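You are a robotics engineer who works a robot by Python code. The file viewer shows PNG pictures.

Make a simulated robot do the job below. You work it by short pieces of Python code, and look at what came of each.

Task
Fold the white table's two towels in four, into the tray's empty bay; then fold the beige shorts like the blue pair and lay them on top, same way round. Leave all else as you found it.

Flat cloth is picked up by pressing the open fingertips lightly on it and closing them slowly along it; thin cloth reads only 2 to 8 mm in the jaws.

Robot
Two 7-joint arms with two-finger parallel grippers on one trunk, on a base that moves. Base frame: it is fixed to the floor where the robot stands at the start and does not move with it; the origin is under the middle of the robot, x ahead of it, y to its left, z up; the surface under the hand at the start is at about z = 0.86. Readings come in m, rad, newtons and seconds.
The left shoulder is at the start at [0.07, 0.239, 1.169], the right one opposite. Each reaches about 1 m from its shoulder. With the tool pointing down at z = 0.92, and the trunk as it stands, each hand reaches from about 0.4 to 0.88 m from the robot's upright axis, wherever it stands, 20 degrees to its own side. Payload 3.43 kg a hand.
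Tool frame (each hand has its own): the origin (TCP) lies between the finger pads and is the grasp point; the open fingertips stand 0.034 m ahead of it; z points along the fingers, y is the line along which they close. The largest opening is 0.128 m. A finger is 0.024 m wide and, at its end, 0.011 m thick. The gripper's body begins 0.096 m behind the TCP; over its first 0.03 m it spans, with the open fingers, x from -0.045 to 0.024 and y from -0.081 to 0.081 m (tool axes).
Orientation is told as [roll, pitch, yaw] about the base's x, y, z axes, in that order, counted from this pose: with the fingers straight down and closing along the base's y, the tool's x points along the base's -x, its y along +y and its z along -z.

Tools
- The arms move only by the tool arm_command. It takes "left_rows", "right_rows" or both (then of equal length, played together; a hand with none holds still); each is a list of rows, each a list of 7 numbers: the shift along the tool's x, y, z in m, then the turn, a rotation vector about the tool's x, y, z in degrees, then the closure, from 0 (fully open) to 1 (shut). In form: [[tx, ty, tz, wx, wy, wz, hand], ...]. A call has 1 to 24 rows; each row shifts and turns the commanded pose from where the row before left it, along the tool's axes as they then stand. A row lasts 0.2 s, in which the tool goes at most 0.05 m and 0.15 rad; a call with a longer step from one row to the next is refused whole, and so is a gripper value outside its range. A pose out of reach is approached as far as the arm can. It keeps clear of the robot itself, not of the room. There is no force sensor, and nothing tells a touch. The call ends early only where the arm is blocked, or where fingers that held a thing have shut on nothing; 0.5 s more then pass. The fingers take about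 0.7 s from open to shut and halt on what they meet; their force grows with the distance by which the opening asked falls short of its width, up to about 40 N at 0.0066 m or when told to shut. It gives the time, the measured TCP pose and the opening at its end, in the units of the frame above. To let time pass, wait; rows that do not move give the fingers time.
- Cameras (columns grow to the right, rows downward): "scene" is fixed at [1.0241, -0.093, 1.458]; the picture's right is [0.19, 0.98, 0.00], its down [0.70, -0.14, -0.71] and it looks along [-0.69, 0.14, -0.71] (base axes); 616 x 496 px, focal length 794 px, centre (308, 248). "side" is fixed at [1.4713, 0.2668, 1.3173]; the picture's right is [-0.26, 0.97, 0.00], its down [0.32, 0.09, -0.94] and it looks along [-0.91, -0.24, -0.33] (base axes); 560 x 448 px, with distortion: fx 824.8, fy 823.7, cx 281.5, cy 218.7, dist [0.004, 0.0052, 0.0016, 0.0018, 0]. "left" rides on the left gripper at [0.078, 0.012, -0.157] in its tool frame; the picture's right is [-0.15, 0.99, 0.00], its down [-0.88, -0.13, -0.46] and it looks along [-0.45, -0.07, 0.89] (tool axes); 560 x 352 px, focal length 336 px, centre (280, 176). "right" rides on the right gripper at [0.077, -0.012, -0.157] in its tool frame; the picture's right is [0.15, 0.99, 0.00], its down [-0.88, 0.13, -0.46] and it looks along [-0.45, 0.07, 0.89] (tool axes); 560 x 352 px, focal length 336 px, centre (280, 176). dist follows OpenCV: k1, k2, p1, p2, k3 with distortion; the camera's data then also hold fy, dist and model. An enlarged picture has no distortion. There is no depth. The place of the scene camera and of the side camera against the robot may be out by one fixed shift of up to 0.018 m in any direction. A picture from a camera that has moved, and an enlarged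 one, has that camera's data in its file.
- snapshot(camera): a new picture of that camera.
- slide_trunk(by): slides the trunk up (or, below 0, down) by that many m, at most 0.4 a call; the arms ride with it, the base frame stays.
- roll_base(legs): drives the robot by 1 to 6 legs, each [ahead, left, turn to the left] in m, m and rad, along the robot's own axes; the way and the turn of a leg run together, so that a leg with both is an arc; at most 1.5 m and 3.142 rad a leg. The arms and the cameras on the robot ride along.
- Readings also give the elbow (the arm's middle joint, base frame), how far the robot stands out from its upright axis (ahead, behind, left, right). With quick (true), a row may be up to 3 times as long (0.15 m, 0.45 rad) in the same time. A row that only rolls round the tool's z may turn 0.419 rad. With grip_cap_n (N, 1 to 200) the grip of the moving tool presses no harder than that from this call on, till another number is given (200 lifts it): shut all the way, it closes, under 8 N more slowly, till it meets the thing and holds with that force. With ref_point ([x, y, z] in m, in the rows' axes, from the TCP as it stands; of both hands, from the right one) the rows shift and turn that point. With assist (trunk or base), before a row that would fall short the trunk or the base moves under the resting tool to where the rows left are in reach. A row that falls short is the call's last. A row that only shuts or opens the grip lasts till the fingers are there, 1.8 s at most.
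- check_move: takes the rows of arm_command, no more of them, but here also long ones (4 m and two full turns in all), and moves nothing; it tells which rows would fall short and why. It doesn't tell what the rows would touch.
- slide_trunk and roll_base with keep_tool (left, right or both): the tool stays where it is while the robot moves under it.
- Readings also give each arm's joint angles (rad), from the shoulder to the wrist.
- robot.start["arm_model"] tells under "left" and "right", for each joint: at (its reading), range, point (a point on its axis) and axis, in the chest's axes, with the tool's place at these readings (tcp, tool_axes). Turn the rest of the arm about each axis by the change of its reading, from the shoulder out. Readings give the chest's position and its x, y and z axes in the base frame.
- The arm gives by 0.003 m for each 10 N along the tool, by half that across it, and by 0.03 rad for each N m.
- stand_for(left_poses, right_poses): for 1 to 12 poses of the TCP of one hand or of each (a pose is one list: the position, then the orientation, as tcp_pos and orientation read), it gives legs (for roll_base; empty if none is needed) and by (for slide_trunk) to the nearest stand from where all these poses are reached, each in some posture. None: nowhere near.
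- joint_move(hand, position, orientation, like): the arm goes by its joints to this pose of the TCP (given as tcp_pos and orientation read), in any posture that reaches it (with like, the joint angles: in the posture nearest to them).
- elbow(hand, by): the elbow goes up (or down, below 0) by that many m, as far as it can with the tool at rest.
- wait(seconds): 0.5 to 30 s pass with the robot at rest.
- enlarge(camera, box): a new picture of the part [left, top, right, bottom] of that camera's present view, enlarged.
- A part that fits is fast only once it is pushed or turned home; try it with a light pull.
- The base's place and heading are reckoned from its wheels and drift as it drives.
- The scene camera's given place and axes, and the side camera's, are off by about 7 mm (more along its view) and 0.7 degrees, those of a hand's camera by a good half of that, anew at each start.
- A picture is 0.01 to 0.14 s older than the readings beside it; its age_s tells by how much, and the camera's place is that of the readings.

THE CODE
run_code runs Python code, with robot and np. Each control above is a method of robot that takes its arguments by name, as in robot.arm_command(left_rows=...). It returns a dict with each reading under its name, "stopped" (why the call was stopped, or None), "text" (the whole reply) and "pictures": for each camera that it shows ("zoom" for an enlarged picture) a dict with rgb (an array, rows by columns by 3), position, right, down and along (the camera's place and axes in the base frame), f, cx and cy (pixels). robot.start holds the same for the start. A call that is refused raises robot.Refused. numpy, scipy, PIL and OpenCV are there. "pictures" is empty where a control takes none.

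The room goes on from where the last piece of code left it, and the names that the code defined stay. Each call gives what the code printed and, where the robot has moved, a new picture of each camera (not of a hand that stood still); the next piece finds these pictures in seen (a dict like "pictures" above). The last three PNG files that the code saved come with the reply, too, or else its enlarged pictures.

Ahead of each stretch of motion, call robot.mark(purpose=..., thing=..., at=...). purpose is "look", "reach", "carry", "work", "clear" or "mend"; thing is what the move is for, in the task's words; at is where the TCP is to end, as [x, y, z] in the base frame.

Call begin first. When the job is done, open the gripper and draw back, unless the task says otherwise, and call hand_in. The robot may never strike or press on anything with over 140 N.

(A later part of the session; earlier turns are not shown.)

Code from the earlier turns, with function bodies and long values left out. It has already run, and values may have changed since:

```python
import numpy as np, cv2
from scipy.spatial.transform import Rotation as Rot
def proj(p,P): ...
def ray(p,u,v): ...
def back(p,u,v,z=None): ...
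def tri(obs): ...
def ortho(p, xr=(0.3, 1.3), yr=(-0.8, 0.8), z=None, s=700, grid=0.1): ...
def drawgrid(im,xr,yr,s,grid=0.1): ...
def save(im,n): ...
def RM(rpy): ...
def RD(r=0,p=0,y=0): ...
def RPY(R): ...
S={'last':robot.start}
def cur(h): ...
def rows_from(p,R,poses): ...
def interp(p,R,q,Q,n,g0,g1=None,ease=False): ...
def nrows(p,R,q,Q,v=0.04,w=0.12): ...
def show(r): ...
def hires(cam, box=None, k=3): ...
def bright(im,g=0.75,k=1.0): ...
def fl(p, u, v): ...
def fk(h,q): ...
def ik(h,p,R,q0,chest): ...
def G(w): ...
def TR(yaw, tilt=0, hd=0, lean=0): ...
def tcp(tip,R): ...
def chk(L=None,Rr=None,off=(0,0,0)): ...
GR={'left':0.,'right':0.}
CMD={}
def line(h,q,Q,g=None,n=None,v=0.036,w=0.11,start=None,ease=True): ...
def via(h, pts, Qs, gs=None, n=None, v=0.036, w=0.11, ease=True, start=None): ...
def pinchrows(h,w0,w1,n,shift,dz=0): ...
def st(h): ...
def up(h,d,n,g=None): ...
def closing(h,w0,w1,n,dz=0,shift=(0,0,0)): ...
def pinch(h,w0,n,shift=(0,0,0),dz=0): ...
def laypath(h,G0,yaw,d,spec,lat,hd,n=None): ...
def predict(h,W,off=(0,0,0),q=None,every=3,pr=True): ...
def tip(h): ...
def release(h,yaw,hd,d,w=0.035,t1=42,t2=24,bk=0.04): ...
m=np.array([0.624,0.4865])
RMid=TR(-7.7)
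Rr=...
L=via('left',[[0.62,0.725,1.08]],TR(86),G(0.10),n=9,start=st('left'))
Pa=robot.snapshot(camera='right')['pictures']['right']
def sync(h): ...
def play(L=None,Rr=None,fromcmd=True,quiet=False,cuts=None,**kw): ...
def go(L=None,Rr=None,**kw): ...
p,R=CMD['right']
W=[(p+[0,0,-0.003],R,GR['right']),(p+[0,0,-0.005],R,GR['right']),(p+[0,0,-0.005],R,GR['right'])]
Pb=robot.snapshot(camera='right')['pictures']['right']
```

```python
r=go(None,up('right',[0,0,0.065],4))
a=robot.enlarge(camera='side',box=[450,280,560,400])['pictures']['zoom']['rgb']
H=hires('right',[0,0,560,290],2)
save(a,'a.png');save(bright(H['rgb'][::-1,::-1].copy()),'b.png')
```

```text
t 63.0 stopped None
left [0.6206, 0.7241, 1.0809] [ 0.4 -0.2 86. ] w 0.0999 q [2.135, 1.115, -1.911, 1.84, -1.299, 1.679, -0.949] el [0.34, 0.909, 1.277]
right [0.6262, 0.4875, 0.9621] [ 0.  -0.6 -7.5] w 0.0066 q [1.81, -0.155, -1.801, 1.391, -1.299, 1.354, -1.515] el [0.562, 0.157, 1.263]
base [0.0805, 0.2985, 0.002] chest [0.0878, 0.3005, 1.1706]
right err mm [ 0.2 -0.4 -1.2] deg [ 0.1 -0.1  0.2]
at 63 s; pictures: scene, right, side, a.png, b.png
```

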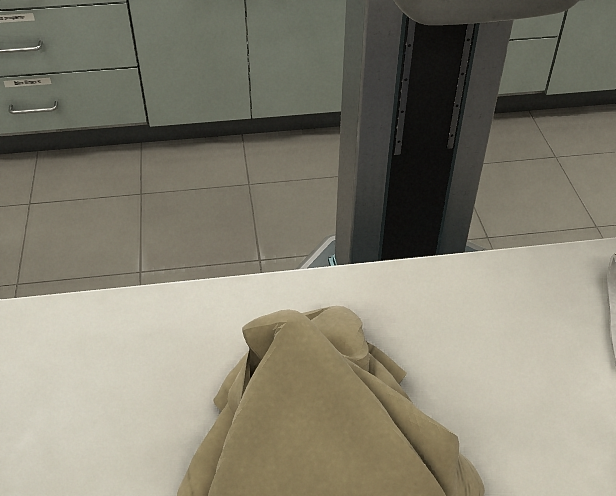

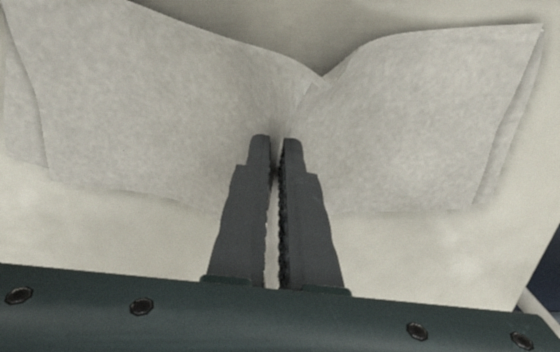

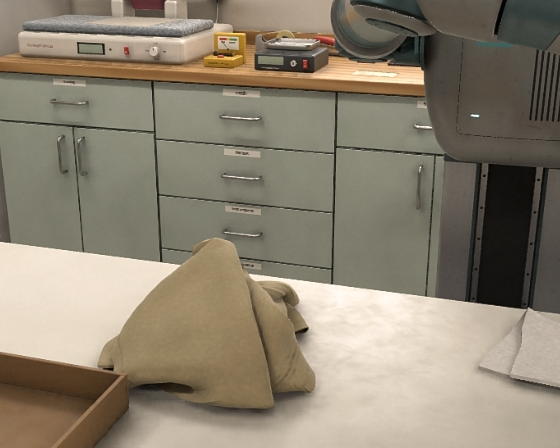

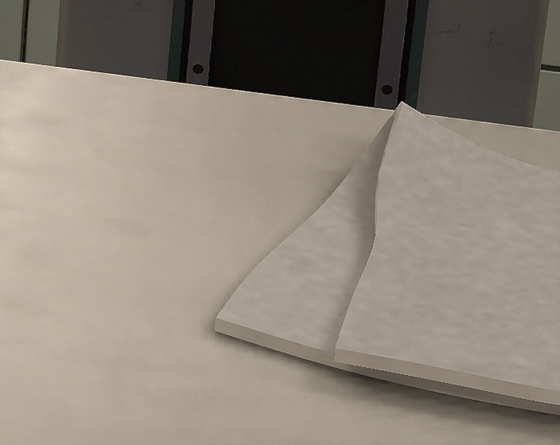

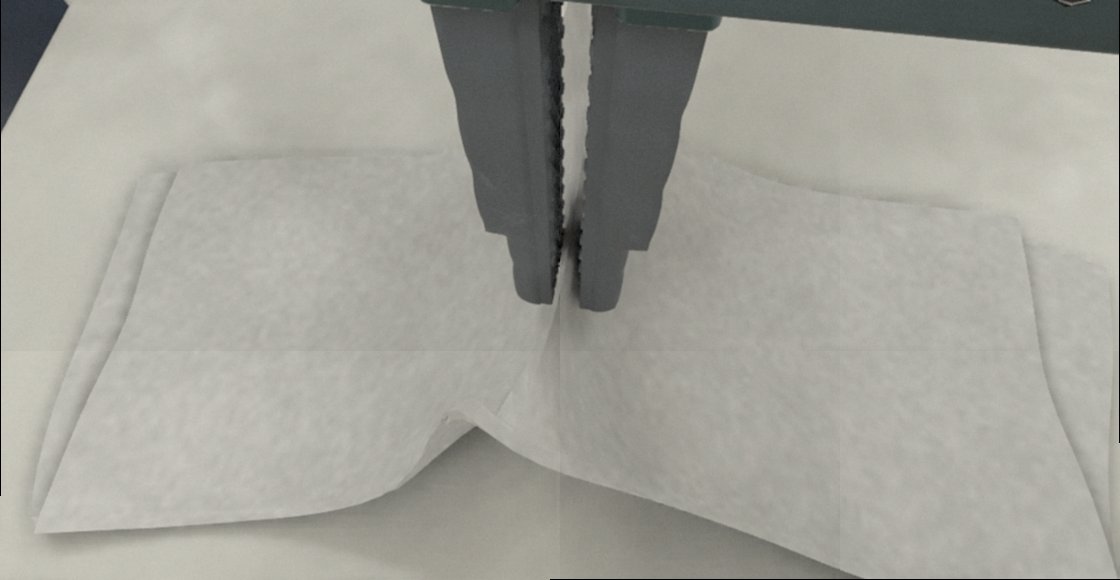

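```python
CAM={'left':(np.array([0.078,0.012,-0.157]),np.array([-0.45,-0.07,0.89])),'right':(np.array([0.077,-0.012,-0.157]),np.array([-0.45,0.07,0.89]))}
Q=TR(218,14,218);pL=np.array([0.80,0.62,0.985])
cp=pL+Q@CAM['left'][0];print(cp,Q@CAM['left'][1],(np.array([0.70,0.48,0.9])-cp)/np.linalg.norm(np.array([0.70,0.48,0.9])-cp))
L=via('left',[[0.72,0.69,1.05],pL],[TR(150,6,218),Q],w=0.2,n=19,start=st('left'))
chk(L);predict('left',L,every=6)
```

```text
[0.89695703 0.68052291 1.11846652] [-0.55683484 -0.34621578 -0.75469834] [-0.55326507 -0.56328188 -0.61368664]
every row is in reach
left 5 q [ 2.07  0.96 -1.97  1.61 -1.24  1.62 -0.38] e 0.0 elbow [0.4  0.87 1.29] wrist [0.7  0.71 1.3 ]
left 11 q [ 1.98  0.76 -2.04  1.32 -1.11  1.56  0.33] e 0.0 elbow [0.47 0.82 1.29] wrist [0.78 0.69 1.27]
left 17 q [ 1.88  0.59 -2.1   1.07 -0.97  1.53  0.93] e 0.0 elbow [0.52 0.75 1.27] wrist [0.84 0.66 1.22]
left 18 q [ 1.86  0.57 -2.1   1.04 -0.95  1.52  1.01] e 0.0 elbow [0.52 0.75 1.26] wrist [0.84 0.66 1.21]
at 63 s; pictures: scene, side
```

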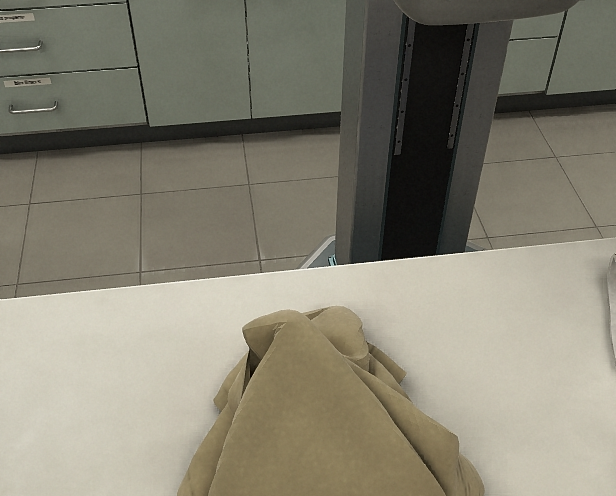

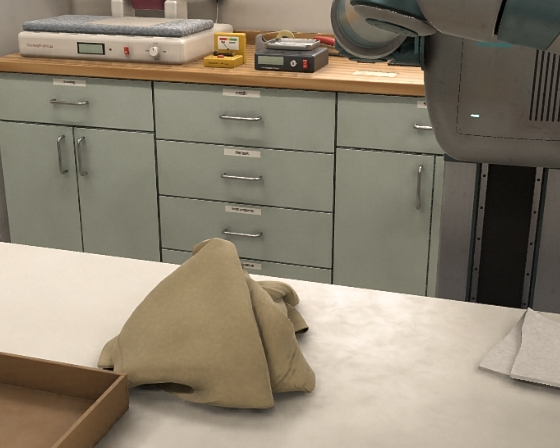

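```python
Q=TR(200,18,200);pL=np.array([0.805,0.565,0.98])
L=via('left',[[0.74,0.66,1.04],pL],[TR(150,8,200),Q],w=0.2,n=18,start=st('left'))
robot.mark(purpose='look',thing='white towel',at=list(pL))
r=go(L)
H=hires('left',[0,0,560,290],2);save(bright(H['rgb'][::-1,::-1].copy()),'b.png')
```

```text
t 67.1 stopped None
left [0.8052, 0.5643, 0.979] [  -0.6  -18.2 -159.6] w 0.0999 q [1.803, 0.415, -2.059, 0.894, -0.951, 1.648, 0.735] el [0.548, 0.685, 1.249]
right [0.6264, 0.4876, 0.962] [ 0.  -0.6 -7.5] w 0.0066 q [1.812, -0.159, -1.801, 1.391, -1.299, 1.356, -1.513] el [0.561, 0.159, 1.264]
base [0.0805, 0.2985, 0.002] chest [0.0892, 0.2994, 1.1707]
left err mm [ 0.2 -0.7 -1. ] deg [0.5 0.4 0.2]
at 67 s; pictures: scene, left, side, b.png
```

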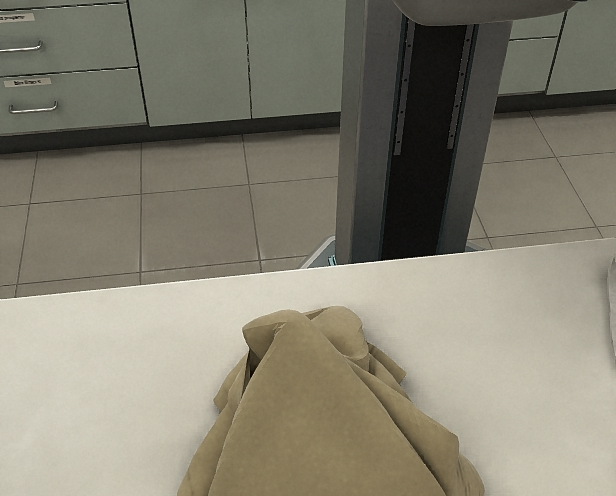

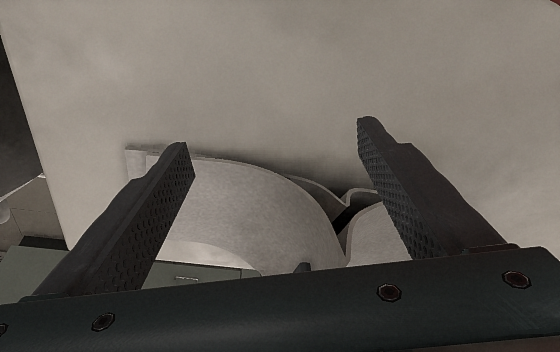

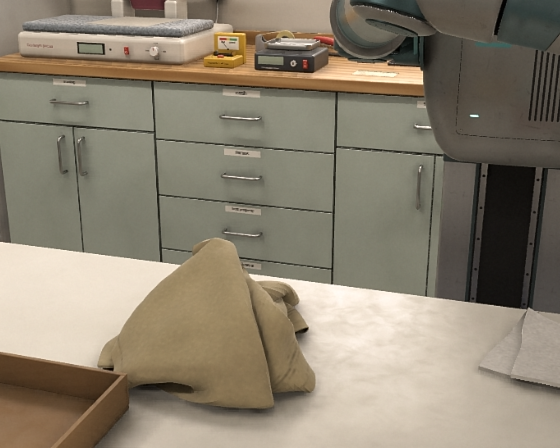

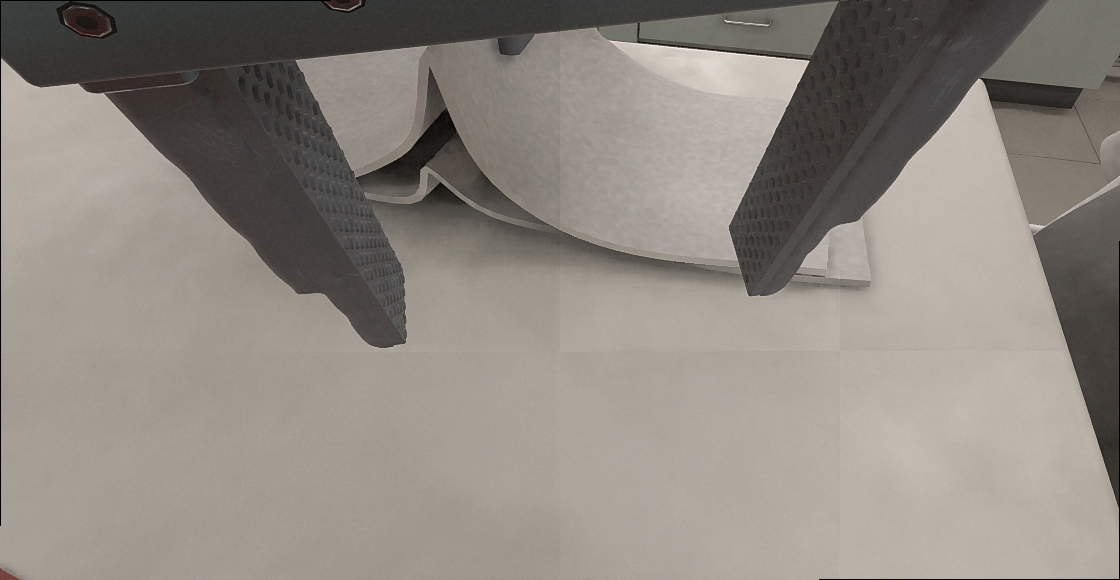

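```python
H=hires('left',[280,170,400,275],6);save(bright(H['rgb'][::-1,::-1].copy(),0.5,1.0),'b.png')
PL=robot.snapshot(camera='left')['pictures']['left']
print('tip px',proj(PL,[tip('right'),tip('right')+[0,0,0.02]]))
for x in(0.69,0.70,0.71):
    for n,uv in dict(bot=(346,205),top=(346,256)).items():
        d=ray(PL,*uv);print(x,n,(PL['position']+d*(x-PL['position'][0])/d[0]).round(3))
```

```text
tip px [[313.74390524 269.77052278]
 [315.88891433 288.03946709]]
0.69 bot [0.69  0.469 0.892]
0.69 top [0.69  0.48  0.951]
0.7 bot [0.7   0.474 0.901]
0.7 top [0.7   0.485 0.957]
0.71 bot [0.71 0.48 0.91]
0.71 top [0.71  0.49  0.964]
at 67 s; pictures: b.png
```

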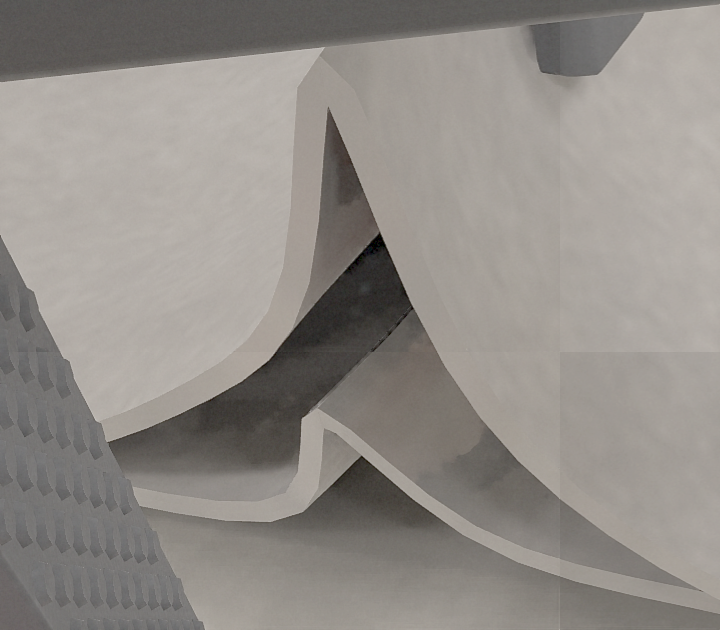

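```python
p,R=CMD['right'];p0=np.array([0.626,0.484,0.0])
robot.mark(purpose='mend',thing='white towel',at=[0.626,0.484,0.9])
W=[(np.array([0.626,0.487,0.95]),R,1.0),(np.array([0.626,0.486,0.935]),R,1.0),(np.array([0.626,0.485,0.925]),R,1.0),(np.array([0.626,0.484,0.917]),R,G(0.035)),(np.array([0.626,0.484,0.908]),R,G(0.045)),(np.array([0.626,0.484,0.902]),R,G(0.045)),(np.array([0.626,0.484,0.900]),R,G(0.045))]
r=go(None,W,grip_cap_n=200)
Ha=hires('left',[200,150,480,290],4)
r=go(None,closing('right',0.045,0.12,5))
Hc=hires('left',[200,150,480,290],4)
save(np.vstack([bright(H['rgb'][::-1,::-1].copy(),0.6) for H in(Ha,Hc)]),'b.png')
```

```text
t 68.7 stopped None
left [0.8045, 0.5642, 0.9794] [  -0.5  -18.1 -159.8] w 0.0999 q [1.803, 0.417, -2.059, 0.895, -0.953, 1.646, 0.731] el [0.548, 0.685, 1.249]
right [0.6263, 0.4835, 0.9041] [-0.1 -0.7 -7.5] w 0.0453 q [1.731, -0.162, -1.859, 1.398, -1.37, 1.295, -1.496] el [0.567, 0.16, 1.229]
base [0.0805, 0.2985, 0.002] chest [0.0881, 0.2992, 1.171]
right err mm [ 0.3 -0.5  4.1] deg [-0.  -0.2  0.2]
t 71.0 stopped None
left [0.8047, 0.5644, 0.9791] [  -0.5  -18.1 -159.8] w 0.0999 q [1.801, 0.415, -2.059, 0.892, -0.953, 1.648, 0.731] el [0.5491, 0.685, 1.249]
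right [0.626, 0.4857, 0.9035] [-0.4 -0.7 -7.6] w 0.1194 q [1.73, -0.169, -1.861, 1.391, -1.368, 1.299, -1.494] el [0.567, 0.163, 1.228]
base [0.0805, 0.2985, 0.002] chest [0.088, 0.2998, 1.1708]
right err mm [0.  1.7 3.5] deg [-0.3 -0.1  0.1]
at 71 s; pictures: scene, right, side, b.png
```

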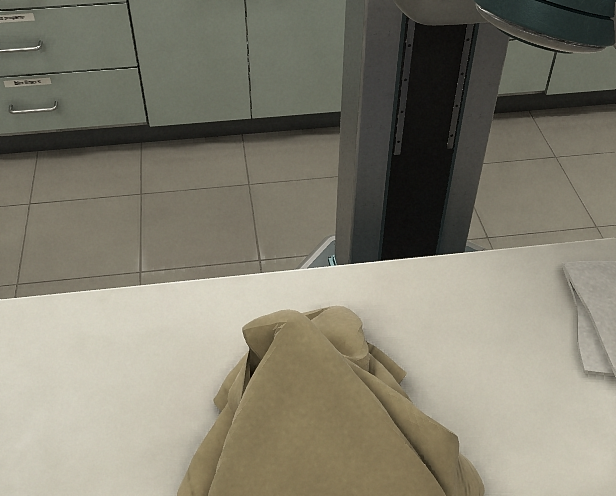

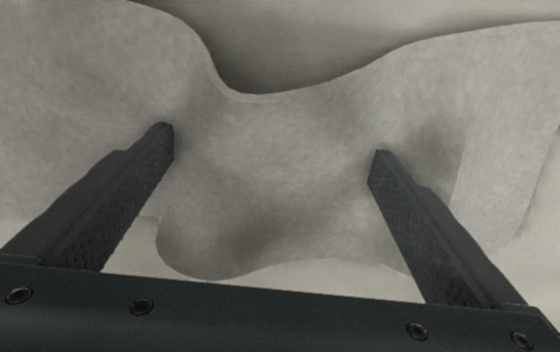

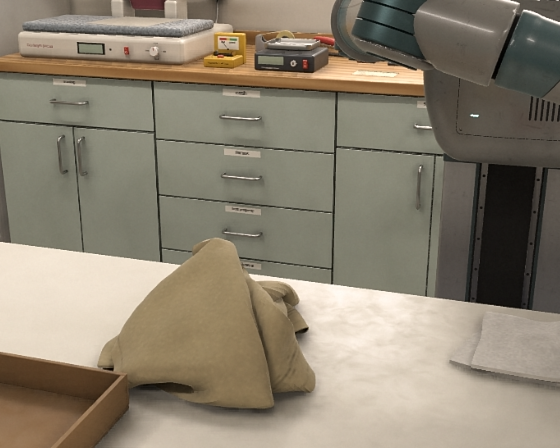

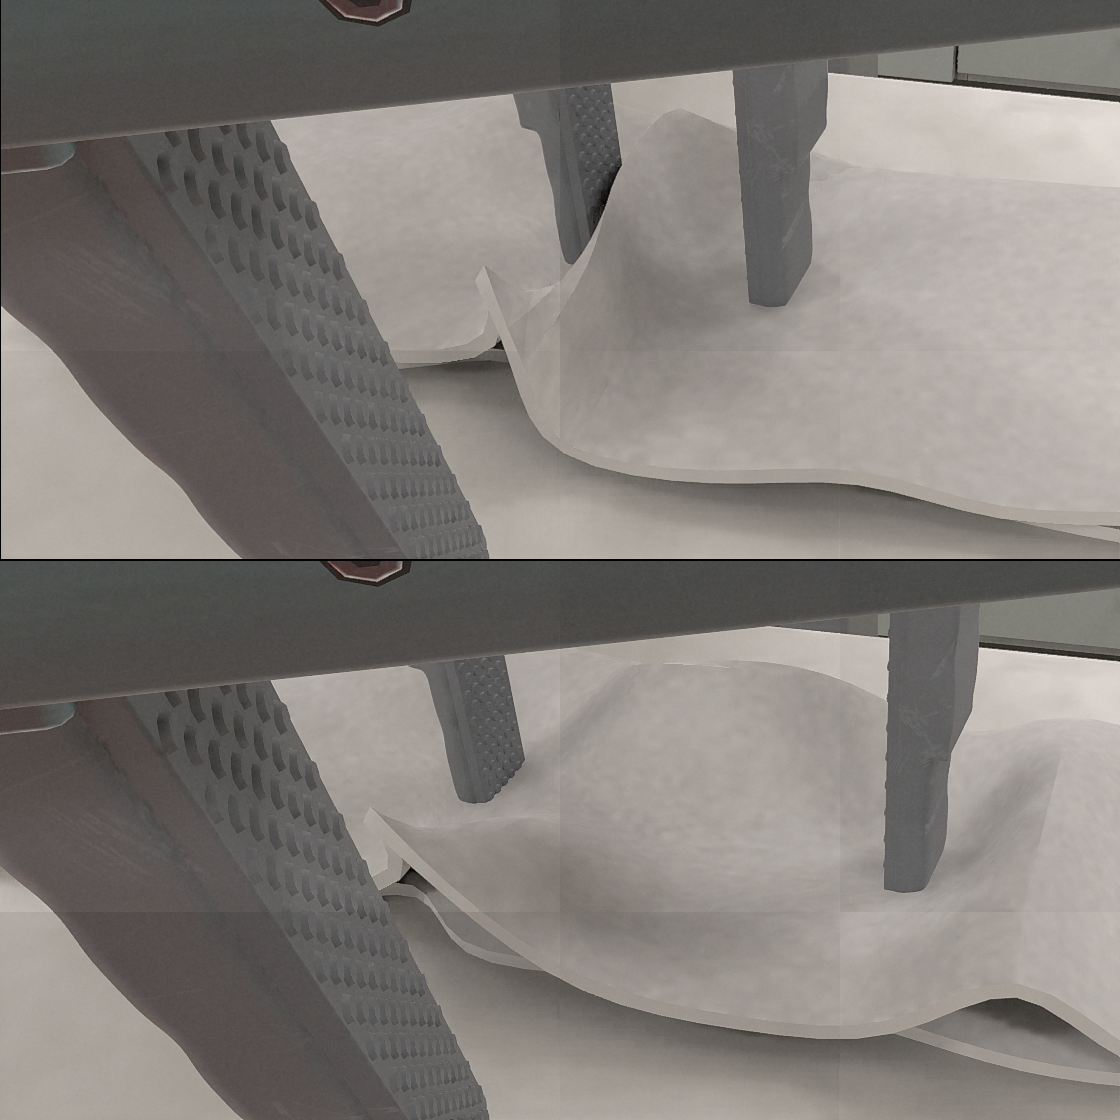

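```python
Rr=via('right',[[0.626,0.484,0.95],[0.60,0.44,1.08]],[RMid,TR(-15)],[G(0.12),G(0.12)],n=14,start=st('right'))
L=via('left',[[0.77,0.62,1.03],[0.67,0.69,1.04]],[TR(165,9,200),TR(100)],w=0.2,n=14,start=st('left'))
chk(L,Rr)
robot.mark(purpose='mend',thing='white towel',at=[0.60,0.44,1.08])
r=go(L,Rr)
H=hires('right',None,3);Hl=hires('left',[0,0,560,200],2)
save(np.vstack([ortho(H,(0.5,0.8),(0.2,0.8),z=0.868,s=1900,grid=0.02),ortho(Hl,(0.5,0.8),(0.2,0.8),z=0.868,s=1900,grid=0.02)]),'a.png')
```

```text
every row is in reach
t 74.8 stopped None
left [0.671, 0.6896, 1.0399] [ 0.4 -0.4 99.9] w 0.0999 q [2.04, 0.988, -1.951, 1.744, -1.323, 1.555, -0.696] el [0.39, 0.879, 1.279]
right [0.6004, 0.4391, 1.0787] [  0.1   0.1 -15.1] w 0.1206 q [1.99, -0.024, -1.698, 1.536, -1.147, 1.456, -1.367] el [0.546, 0.1021, 1.341]
base [0.0805, 0.2985, 0.002] chest [0.0879, 0.3001, 1.1711]
left err mm [ 1.  -0.4 -0.1] deg [ 0.3  0.5 -0.1]
right err mm [ 0.4 -0.9 -1.3] deg [ 0.1  0.1 -0.1]
at 75 s; pictures: scene, right, left, side, a.png
```

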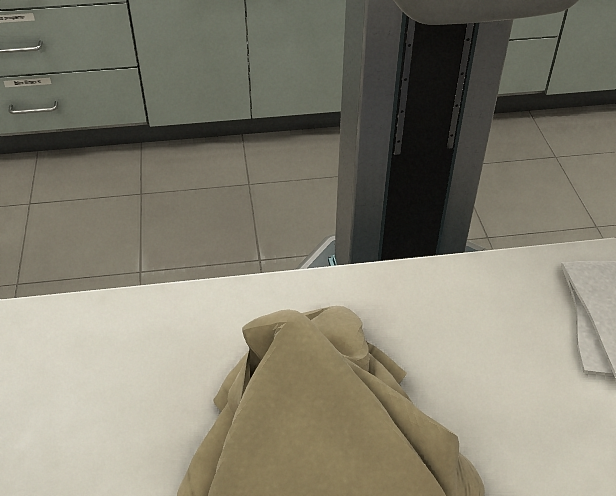

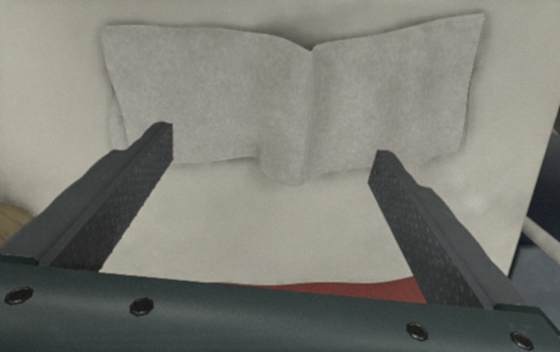

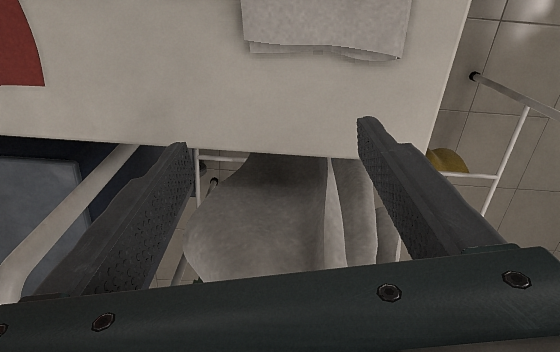

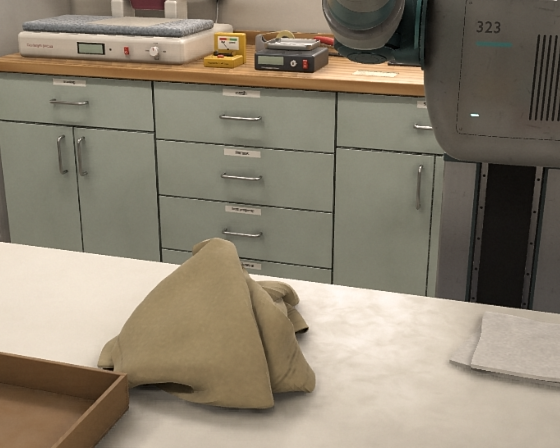

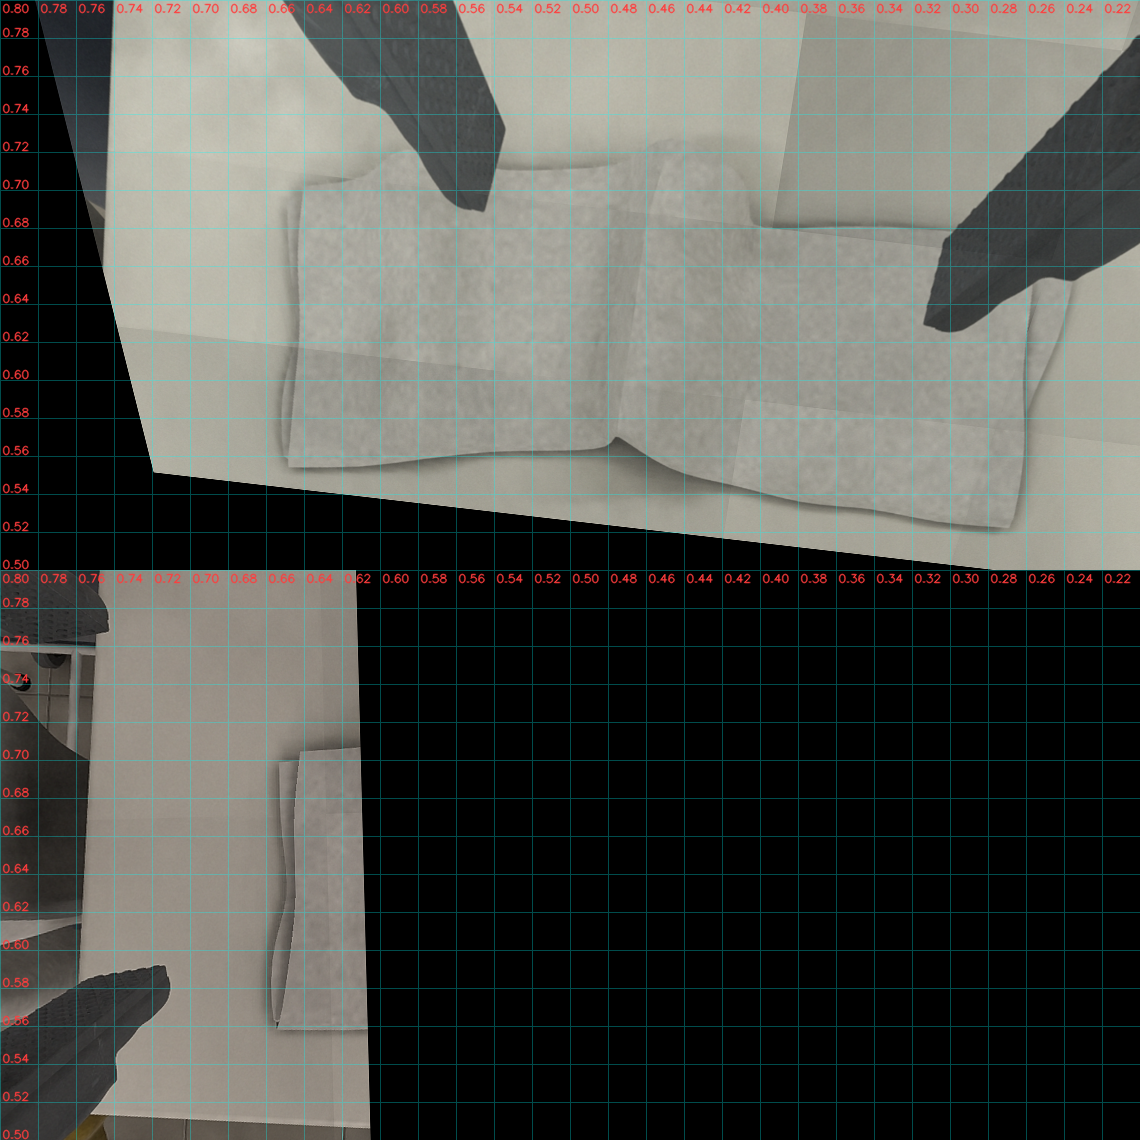

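```python
a=np.array([0.630,0.630]);b=np.array([0.595,0.286]);RL=TR(85);RR=TR(-95);n5=np.array([0.087,0.996,0])
L=via('left',[[*a,0.94],[*a,0.8995]],RL,G(0.09),n=16,start=st('left'))
Rr=via('right',[[0.595,0.31,0.99],[*b,0.935],[*b,0.8995]],[TR(-75),RR,RR],G(0.09),n=16,w=0.12,start=st('right'))
L+=[L[-1]];Rr+=[Rr[-1]]
L+=interp(L[-1][0],RL,L[-1][0]+0.052*n5,RL,7,G(0.09),None,True)
Rr+=interp(Rr[-1][0],RR,Rr[-1][0]-0.028*n5,RR,7,G(0.09),None,True)
robot.mark(purpose='mend',thing='white towel',at=list(L[-1][0]))
r=go(L,Rr)
```

```text
t 80.1 stopped None
left [0.6338, 0.6804, 0.9019] [ 0.3  0.  84.7] w 0.0909 q [1.84, 1.052, -2.021, 1.911, -1.517, 1.326, -0.843] el [0.385, 0.895, 1.221]
right [0.5934, 0.2607, 0.9015] [  0.2   0.7 -95.1] w 0.0894 q [1.943, 0.286, -2.131, 1.984, -1.398, 1.016, 0.072] el [0.551, -0.035, 1.307]
base [0.0805, 0.2985, 0.004] chest [0.0867, 0.2996, 1.1713]
left err mm [-0.7 -1.4  2.4] deg [ 0.   0.3 -0.3]
right err mm [0.8 2.6 2. ] deg [ 0.7 -0.2 -0.1]
at 80 s; pictures: scene, right, left, side
```

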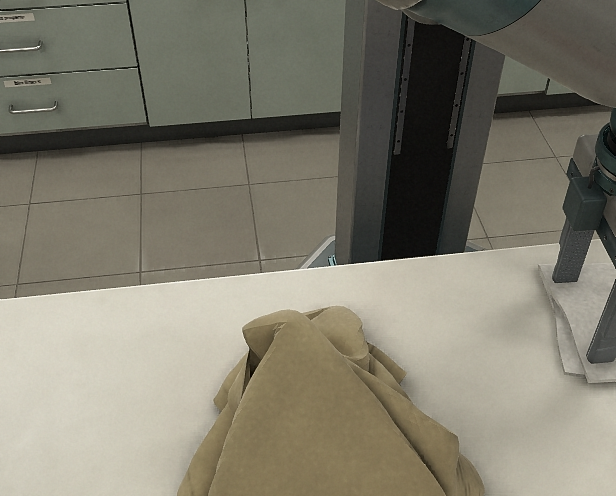

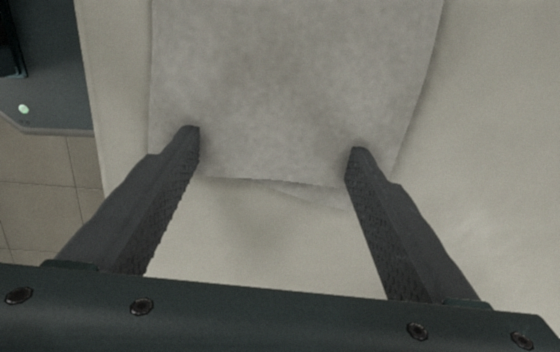

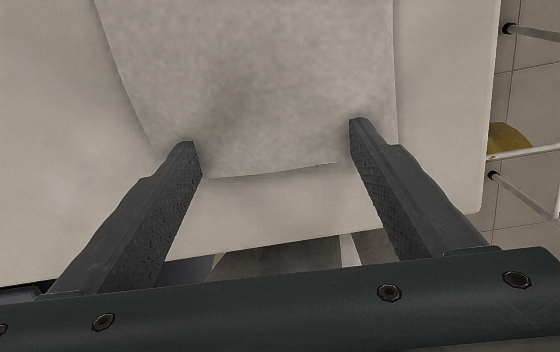

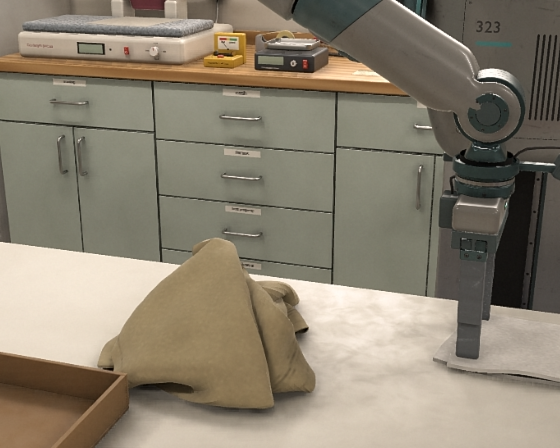

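```python
L=via('left',[CMD['left'][0]+[0,0,0.04],[0.65,0.72,1.09]],TR(86),G(0.10),n=8,start=st('left'))
Rr=via('right',[CMD['right'][0]+[0,0,0.04],[0.585,0.45,1.07]],[RR,TR(-12)],[G(0.09),G(0.12)],n=15,w=0.12,start=st('right'))
robot.mark(purpose='reach',thing='white towel',at=[0.585,0.45,1.07])
r=go(L,Rr)
H=hires('right',[0,0,560,240],3);Hl=hires('left',[0,0,560,200],2)
save(np.vstack([ortho(H,(0.48,0.76),(0.2,0.8),z=0.868,s=1900,grid=0.02),ortho(Hl,(0.48,0.76),(0.2,0.8),z=0.868,s=1900,grid=0.02)]),'a.png')
```

```text
t 83.8 stopped None
left [0.6504, 0.7191, 1.0903] [ 0.4 -0.1 85.9] w 0.0999 q [2.128, 1.047, -1.918, 1.735, -1.283, 1.67, -0.991] el [0.362, 0.893, 1.288]
right [0.5847, 0.4497, 1.069] [ -0.1  -0.2 -12.2] w 0.1206 q [1.991, -0.049, -1.703, 1.564, -1.152, 1.433, -1.37] el [0.545, 0.112, 1.34]
base [0.0805, 0.2985, 0.002] chest [0.0877, 0.3004, 1.1701]
left err mm [ 0.4 -0.9  0.3] deg [ 0.1  0.4 -0.1]
right err mm [-0.3 -0.3 -1. ] deg [-0.1 -0.1 -0.2]
at 84 s; pictures: scene, right, left, side, a.png
```

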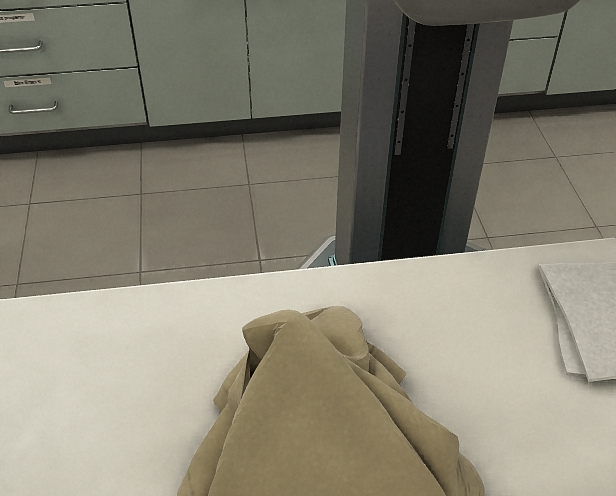

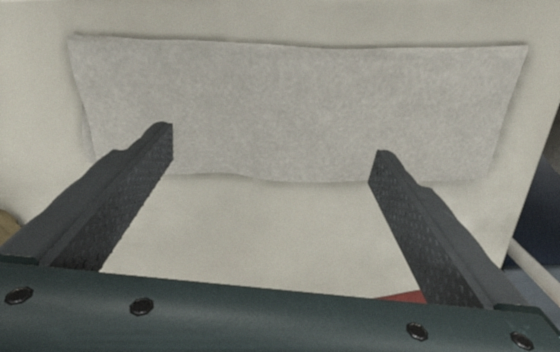

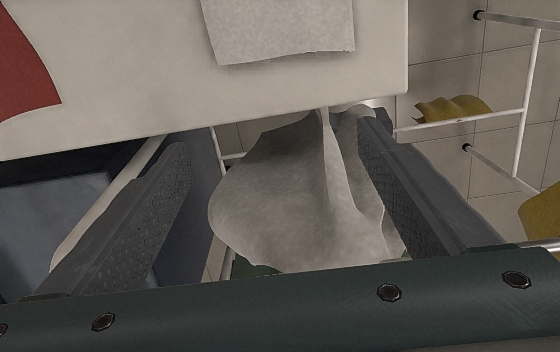

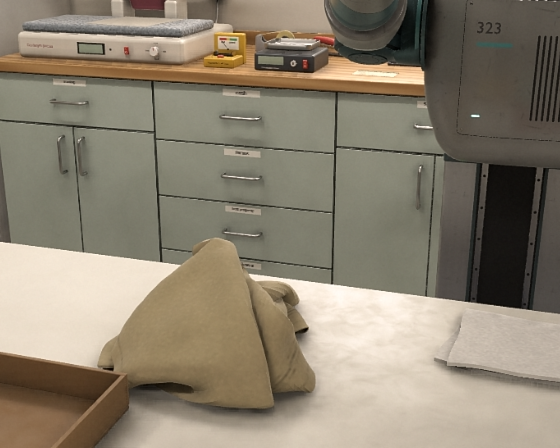

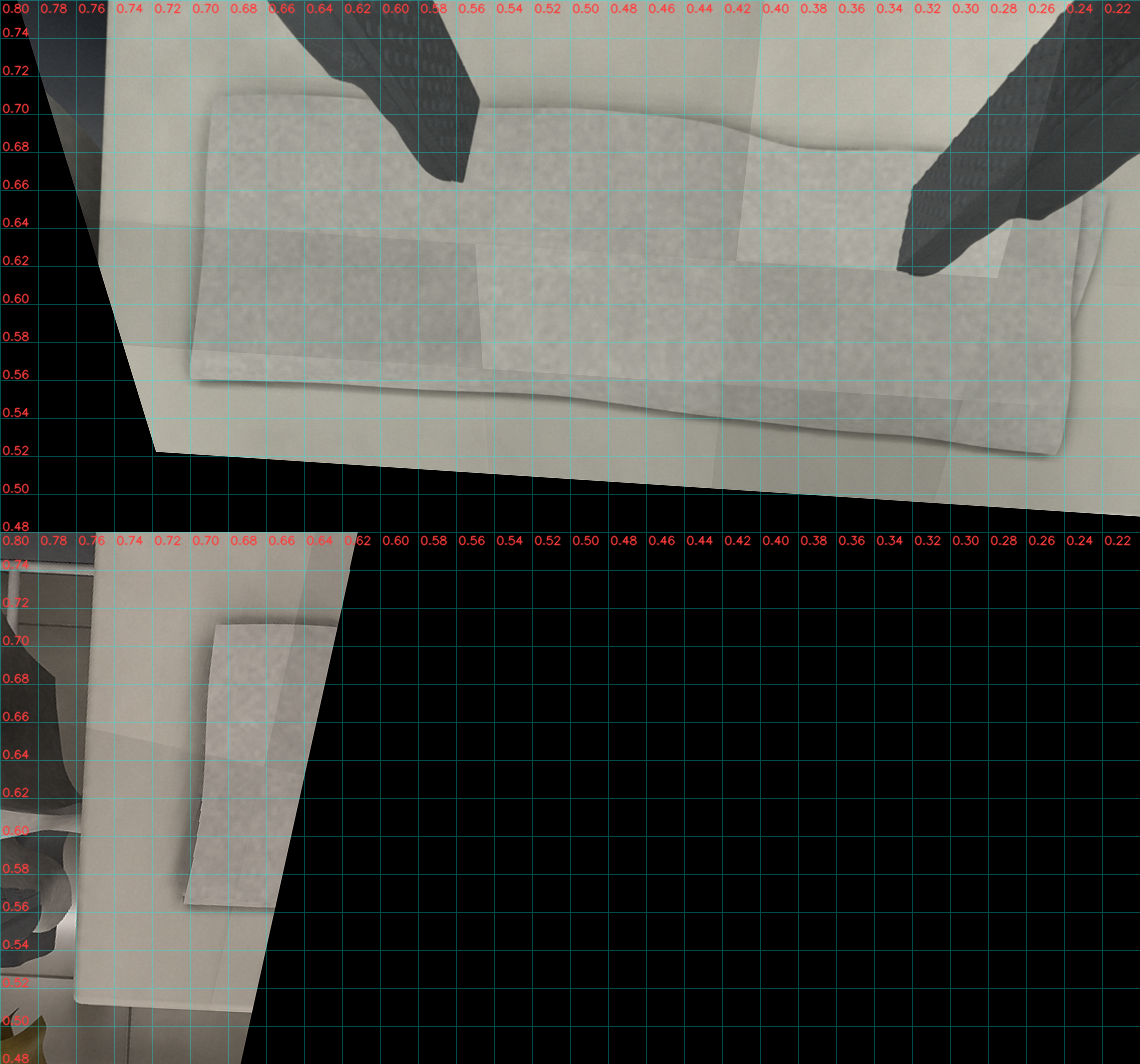

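```python
Q=TR(-5,35,175);t0=np.array([0.559,0.4713,0.869])
Rr=via('right',[tcp(t0+[0.004,0,0.05],Q),tcp(t0,Q)],Q,G(0.12),n=9,start=st('right'));Rr+=[Rr[-1]]
chk(None,Rr);predict('right',Rr,every=20)
robot.mark(purpose='reach',thing='white towel',at=list(Rr[-1][0]))
r=go(None,Rr)
```

```text
every row is in reach
right 9 q [ 1.52 -0.14 -1.72  1.11 -0.96  1.58 -1.85] e 0.0 elbow [0.58 0.15 1.14] wrist [0.71 0.46 1.09]
t 86.0 stopped None
left [0.6496, 0.7186, 1.091] [ 0.3 -0.1 85.9] w 0.0999 q [2.126, 1.047, -1.92, 1.737, -1.285, 1.669, -0.991] el [0.362, 0.894, 1.289]
right [0.5788, 0.4692, 0.9012] [ 0.3 35.2 -4.7] w 0.1206 q [1.52, -0.138, -1.719, 1.101, -0.958, 1.581, -1.857] el [0.573, 0.15, 1.146]
base [0.0805, 0.2985, 0.002] chest [0.0868, 0.2998, 1.1715]
right err mm [ 0.4 -0.4  4.3] deg [0.2 0.2 0.1]
at 86 s; pictures: scene, right, side
```

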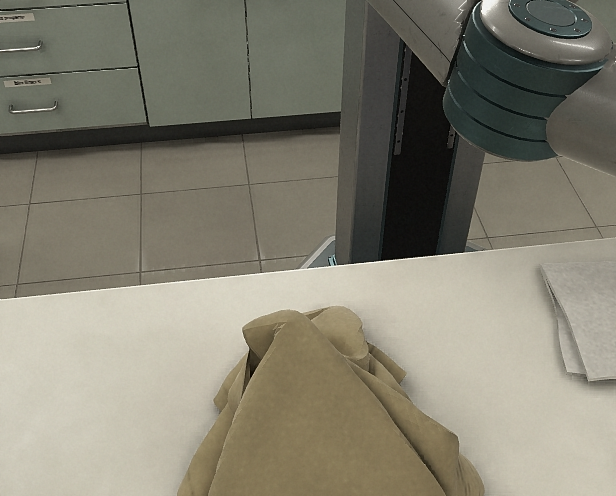

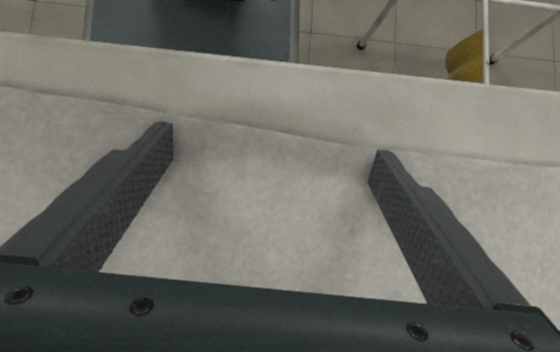

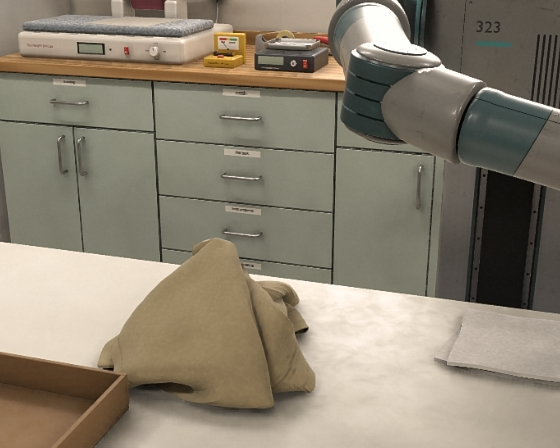

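```python
robot.mark(purpose='work',thing='white towel',at=list(CMD['right'][0]))
r=go(None,[(*CMD['right'],1.0)],grip_cap_n=40)
a=robot.enlarge(camera='side',box=[430,280,560,400])['pictures']['zoom']['rgb']
H=hires('right',[0,60,560,300],2);Hl=hires('left',[140,0,420,110],2)
save(a,'a.png');save(np.vstack([bright(H['rgb'][::-1,::-1].copy()),np.hstack([Hl['rgb'],Hl['rgb']*0])]),'b.png')
```

```text
t 89.4 stopped None
left [0.6499, 0.7192, 1.0905] [ 0.3 -0.1 85.9] w 0.0999 q [2.126, 1.047, -1.92, 1.735, -1.285, 1.669, -0.991] el [0.362, 0.894, 1.289]
right [0.5788, 0.4708, 0.9022] [ 0.4 35.2 -4.8] w 0.0087 q [1.52, -0.138, -1.714, 1.101, -0.96, 1.581, -1.854] el [0.573, 0.15, 1.145]
base [0.0805, 0.2986, 0.004] chest [0.0868, 0.3004, 1.1711]
right err mm [0.4 1.2 5.3] deg [ 0.3  0.2 -0. ]
at 90 s; pictures: scene, right, side, a.png, b.png
```

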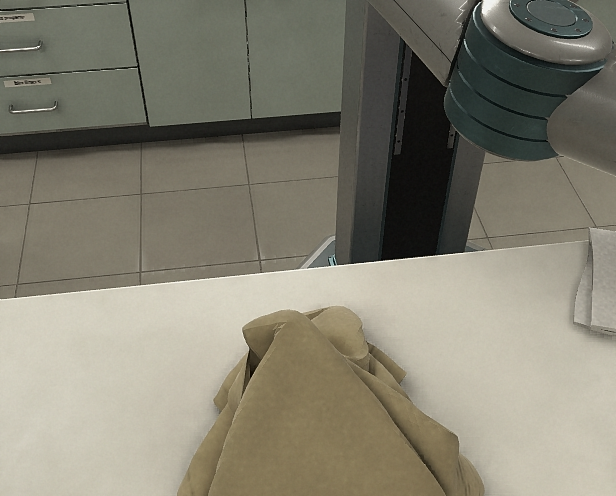

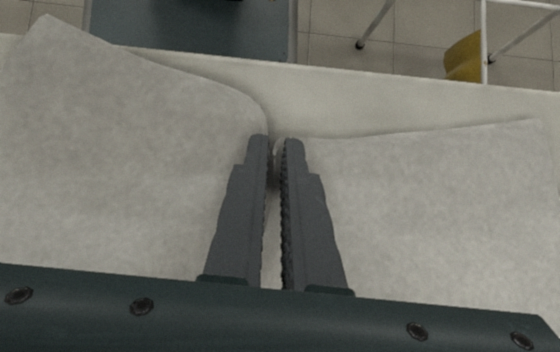

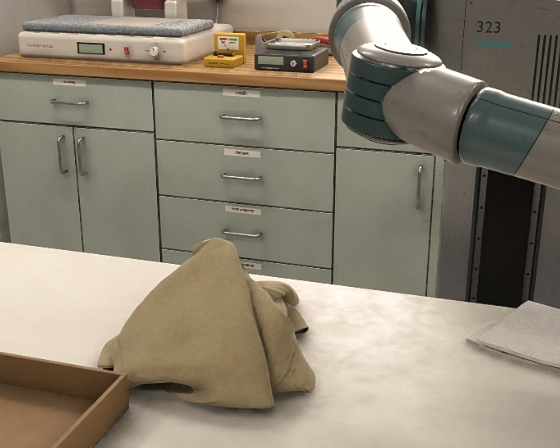

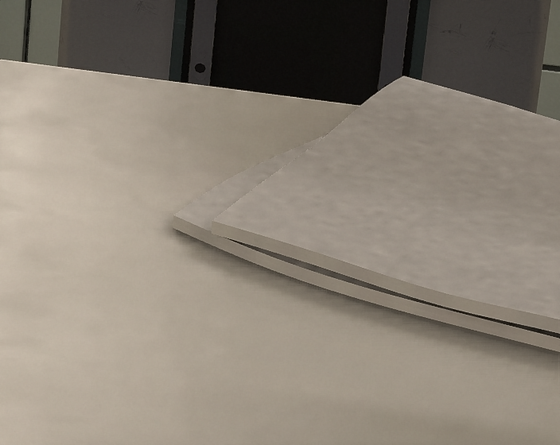

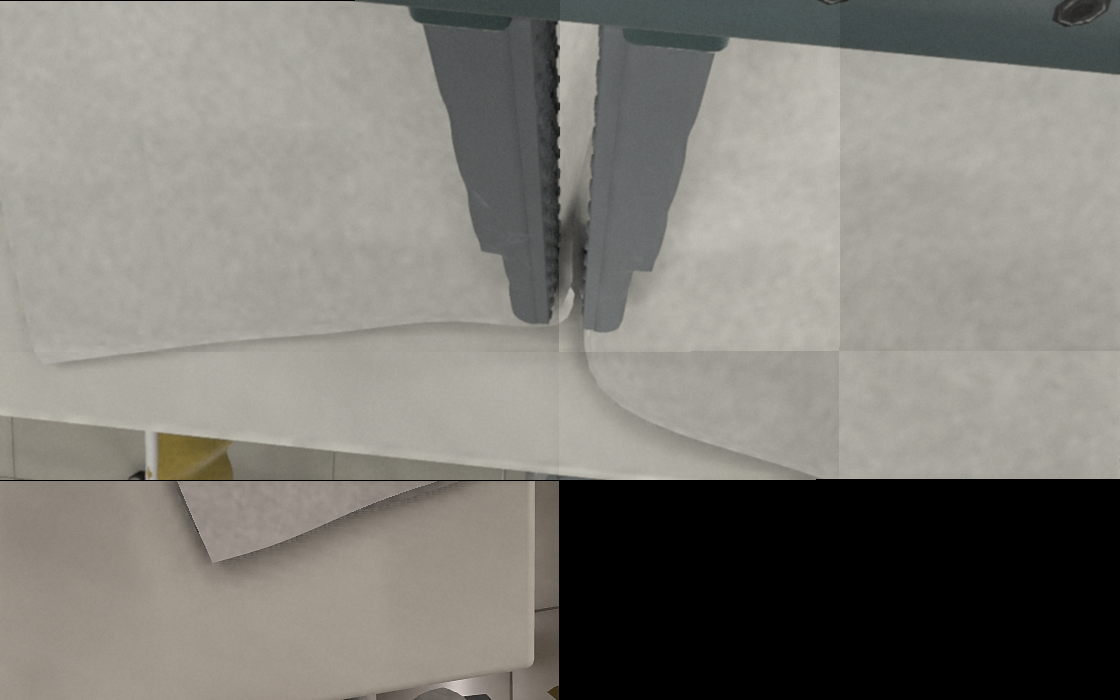

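```python
def TT(yaw,side,fwd=0,hd=0):
    # yaw; in-plane slant 'side' (fingers toward the camera's side); then tilt fwd toward heading hd
    ax=np.array([np.sin(np.radians(hd)),-np.cos(np.radians(hd)),0.])
    return Rot.from_rotvec(ax*np.radians(fwd)).as_matrix()@TR(yaw,side,yaw+180)
Qs=[TT(-5,32),TT(-5,22),TT(-50,20),TT(-92,20)]
tips=[[0.562,0.471,0.93],[0.575,0.465,1.085],[0.66,0.37,1.12],[0.78,0.25,1.12]]
Rr=via('right',[tcp(t,Q) for t,Q in zip(tips,Qs)],Qs,1.0,n=24,v=0.035,w=0.12,start=st('right'))
chk(None,Rr);predict('right',Rr,every=6)
robot.mark(purpose='carry',thing='white towel',at=list(Rr[-1][0]))
r=go(None,Rr)
```

```text
every row is in reach
right 5 q [ 1.78 -0.11 -1.61  1.19 -0.89  1.67 -1.72] e 0.0 elbow [0.57 0.14 1.25] wrist [0.69 0.46 1.27]
right 11 q [ 1.93  0.03 -1.6   1.27 -0.85  1.6  -1.4 ] e 0.0 elbow [0.56 0.08 1.32] wrist [0.69 0.39 1.36]
right 17 q [ 1.99  0.27 -1.71  1.34 -0.88  1.45 -0.99] e 0.0 elbow [ 0.54 -0.02  1.34] wrist [0.73 0.25 1.37]
right 23 q [ 2.02  0.38 -1.82  1.25 -0.93  1.37 -0.72] e 0.0 elbow [ 0.53 -0.07  1.34] wrist [0.78 0.16 1.37]
t 94.9 stopped None
left [0.6506, 0.7192, 1.0901] [ 0.4 -0.1 85.9] w 0.0999 q [2.128, 1.051, -1.92, 1.735, -1.285, 1.67, -0.995] el [0.361, 0.894, 1.288]
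right [0.7793, 0.2376, 1.1505] [  0.2  20.1 -92. ] w 0.0081 q [2.03, 0.393, -1.833, 1.274, -0.923, 1.349, -0.714] el [0.524, -0.075, 1.344]
base [0.0805, 0.2985, 0.002] chest [0.0883, 0.299, 1.1705]
right err mm [-0.3 -0.8 -1.4] deg [ 0.1 -0.2 -0.1]
at 95 s; pictures: scene, right, side
```

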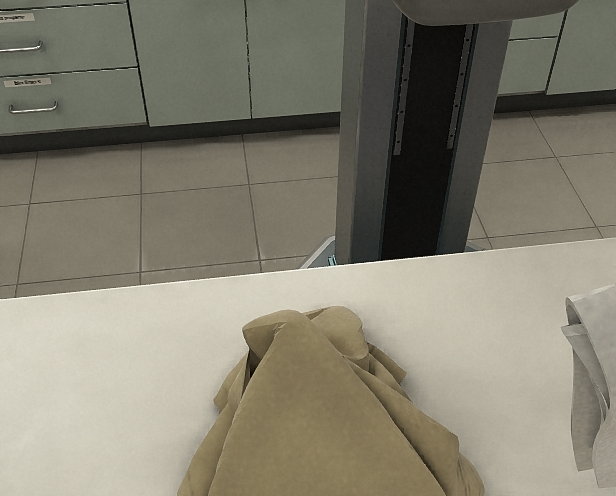

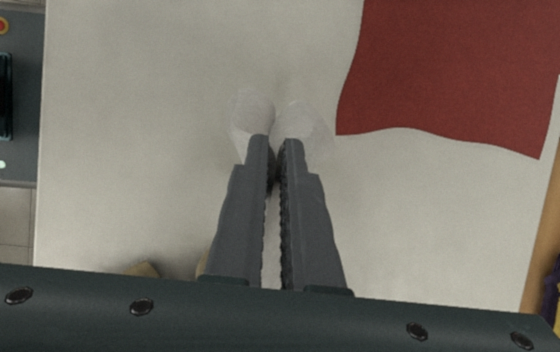

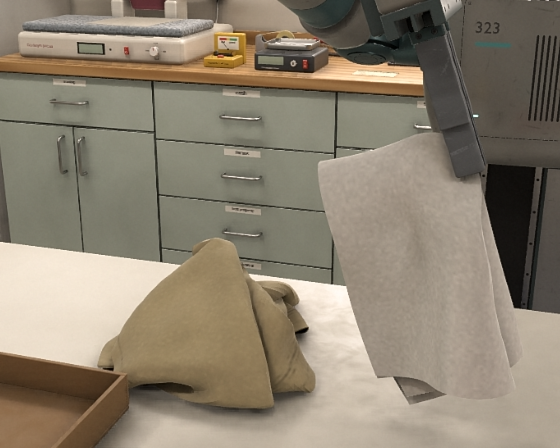

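```python
Ps=robot.snapshot(camera='side')['pictures']['side'];Pc=robot.snapshot(camera='scene')['pictures']['scene']
def onx(p,u,v,x): d=ray(p,u,v); return p['position']+d*(x-p['position'][0])/d[0]
print('tip',tip('right'),proj(Ps,tip('right')))
for n,uv in dict(TL=(319,163),TR=(440,132),BL=(376,375),BR=(515,392),B2=(411,404),B3=(522,360),tip=(470,175)).items(): print(n,onx(Ps,*uv,0.78).round(3))
a=robot.enlarge(camera='side',box=[290,110,560,420])['pictures']['zoom']['rgb']
b=robot.enlarge(camera='scene',box=[496,270,616,496])['pictures']['zoom']['rgb']
c=robot.enlarge(camera='right',box=[200,70,360,190])['pictures']['zoom']['rgb']
save(a,'a.png');save(b,'b.png');save(c,'c.png')
```

```text
tip [0.78 0.25 1.12] [[473.15546387 174.94904614]]
TL [0.78  0.116 1.121]
TR [0.78  0.22  1.155]
BL [0.78  0.175 0.916]
BR [0.78  0.302 0.918]
B2 [0.78  0.209 0.89 ]
B3 [0.78  0.305 0.951]
tip [0.78  0.247 1.12 ]
at 97 s; pictures: a.png, b.png, c.png
```

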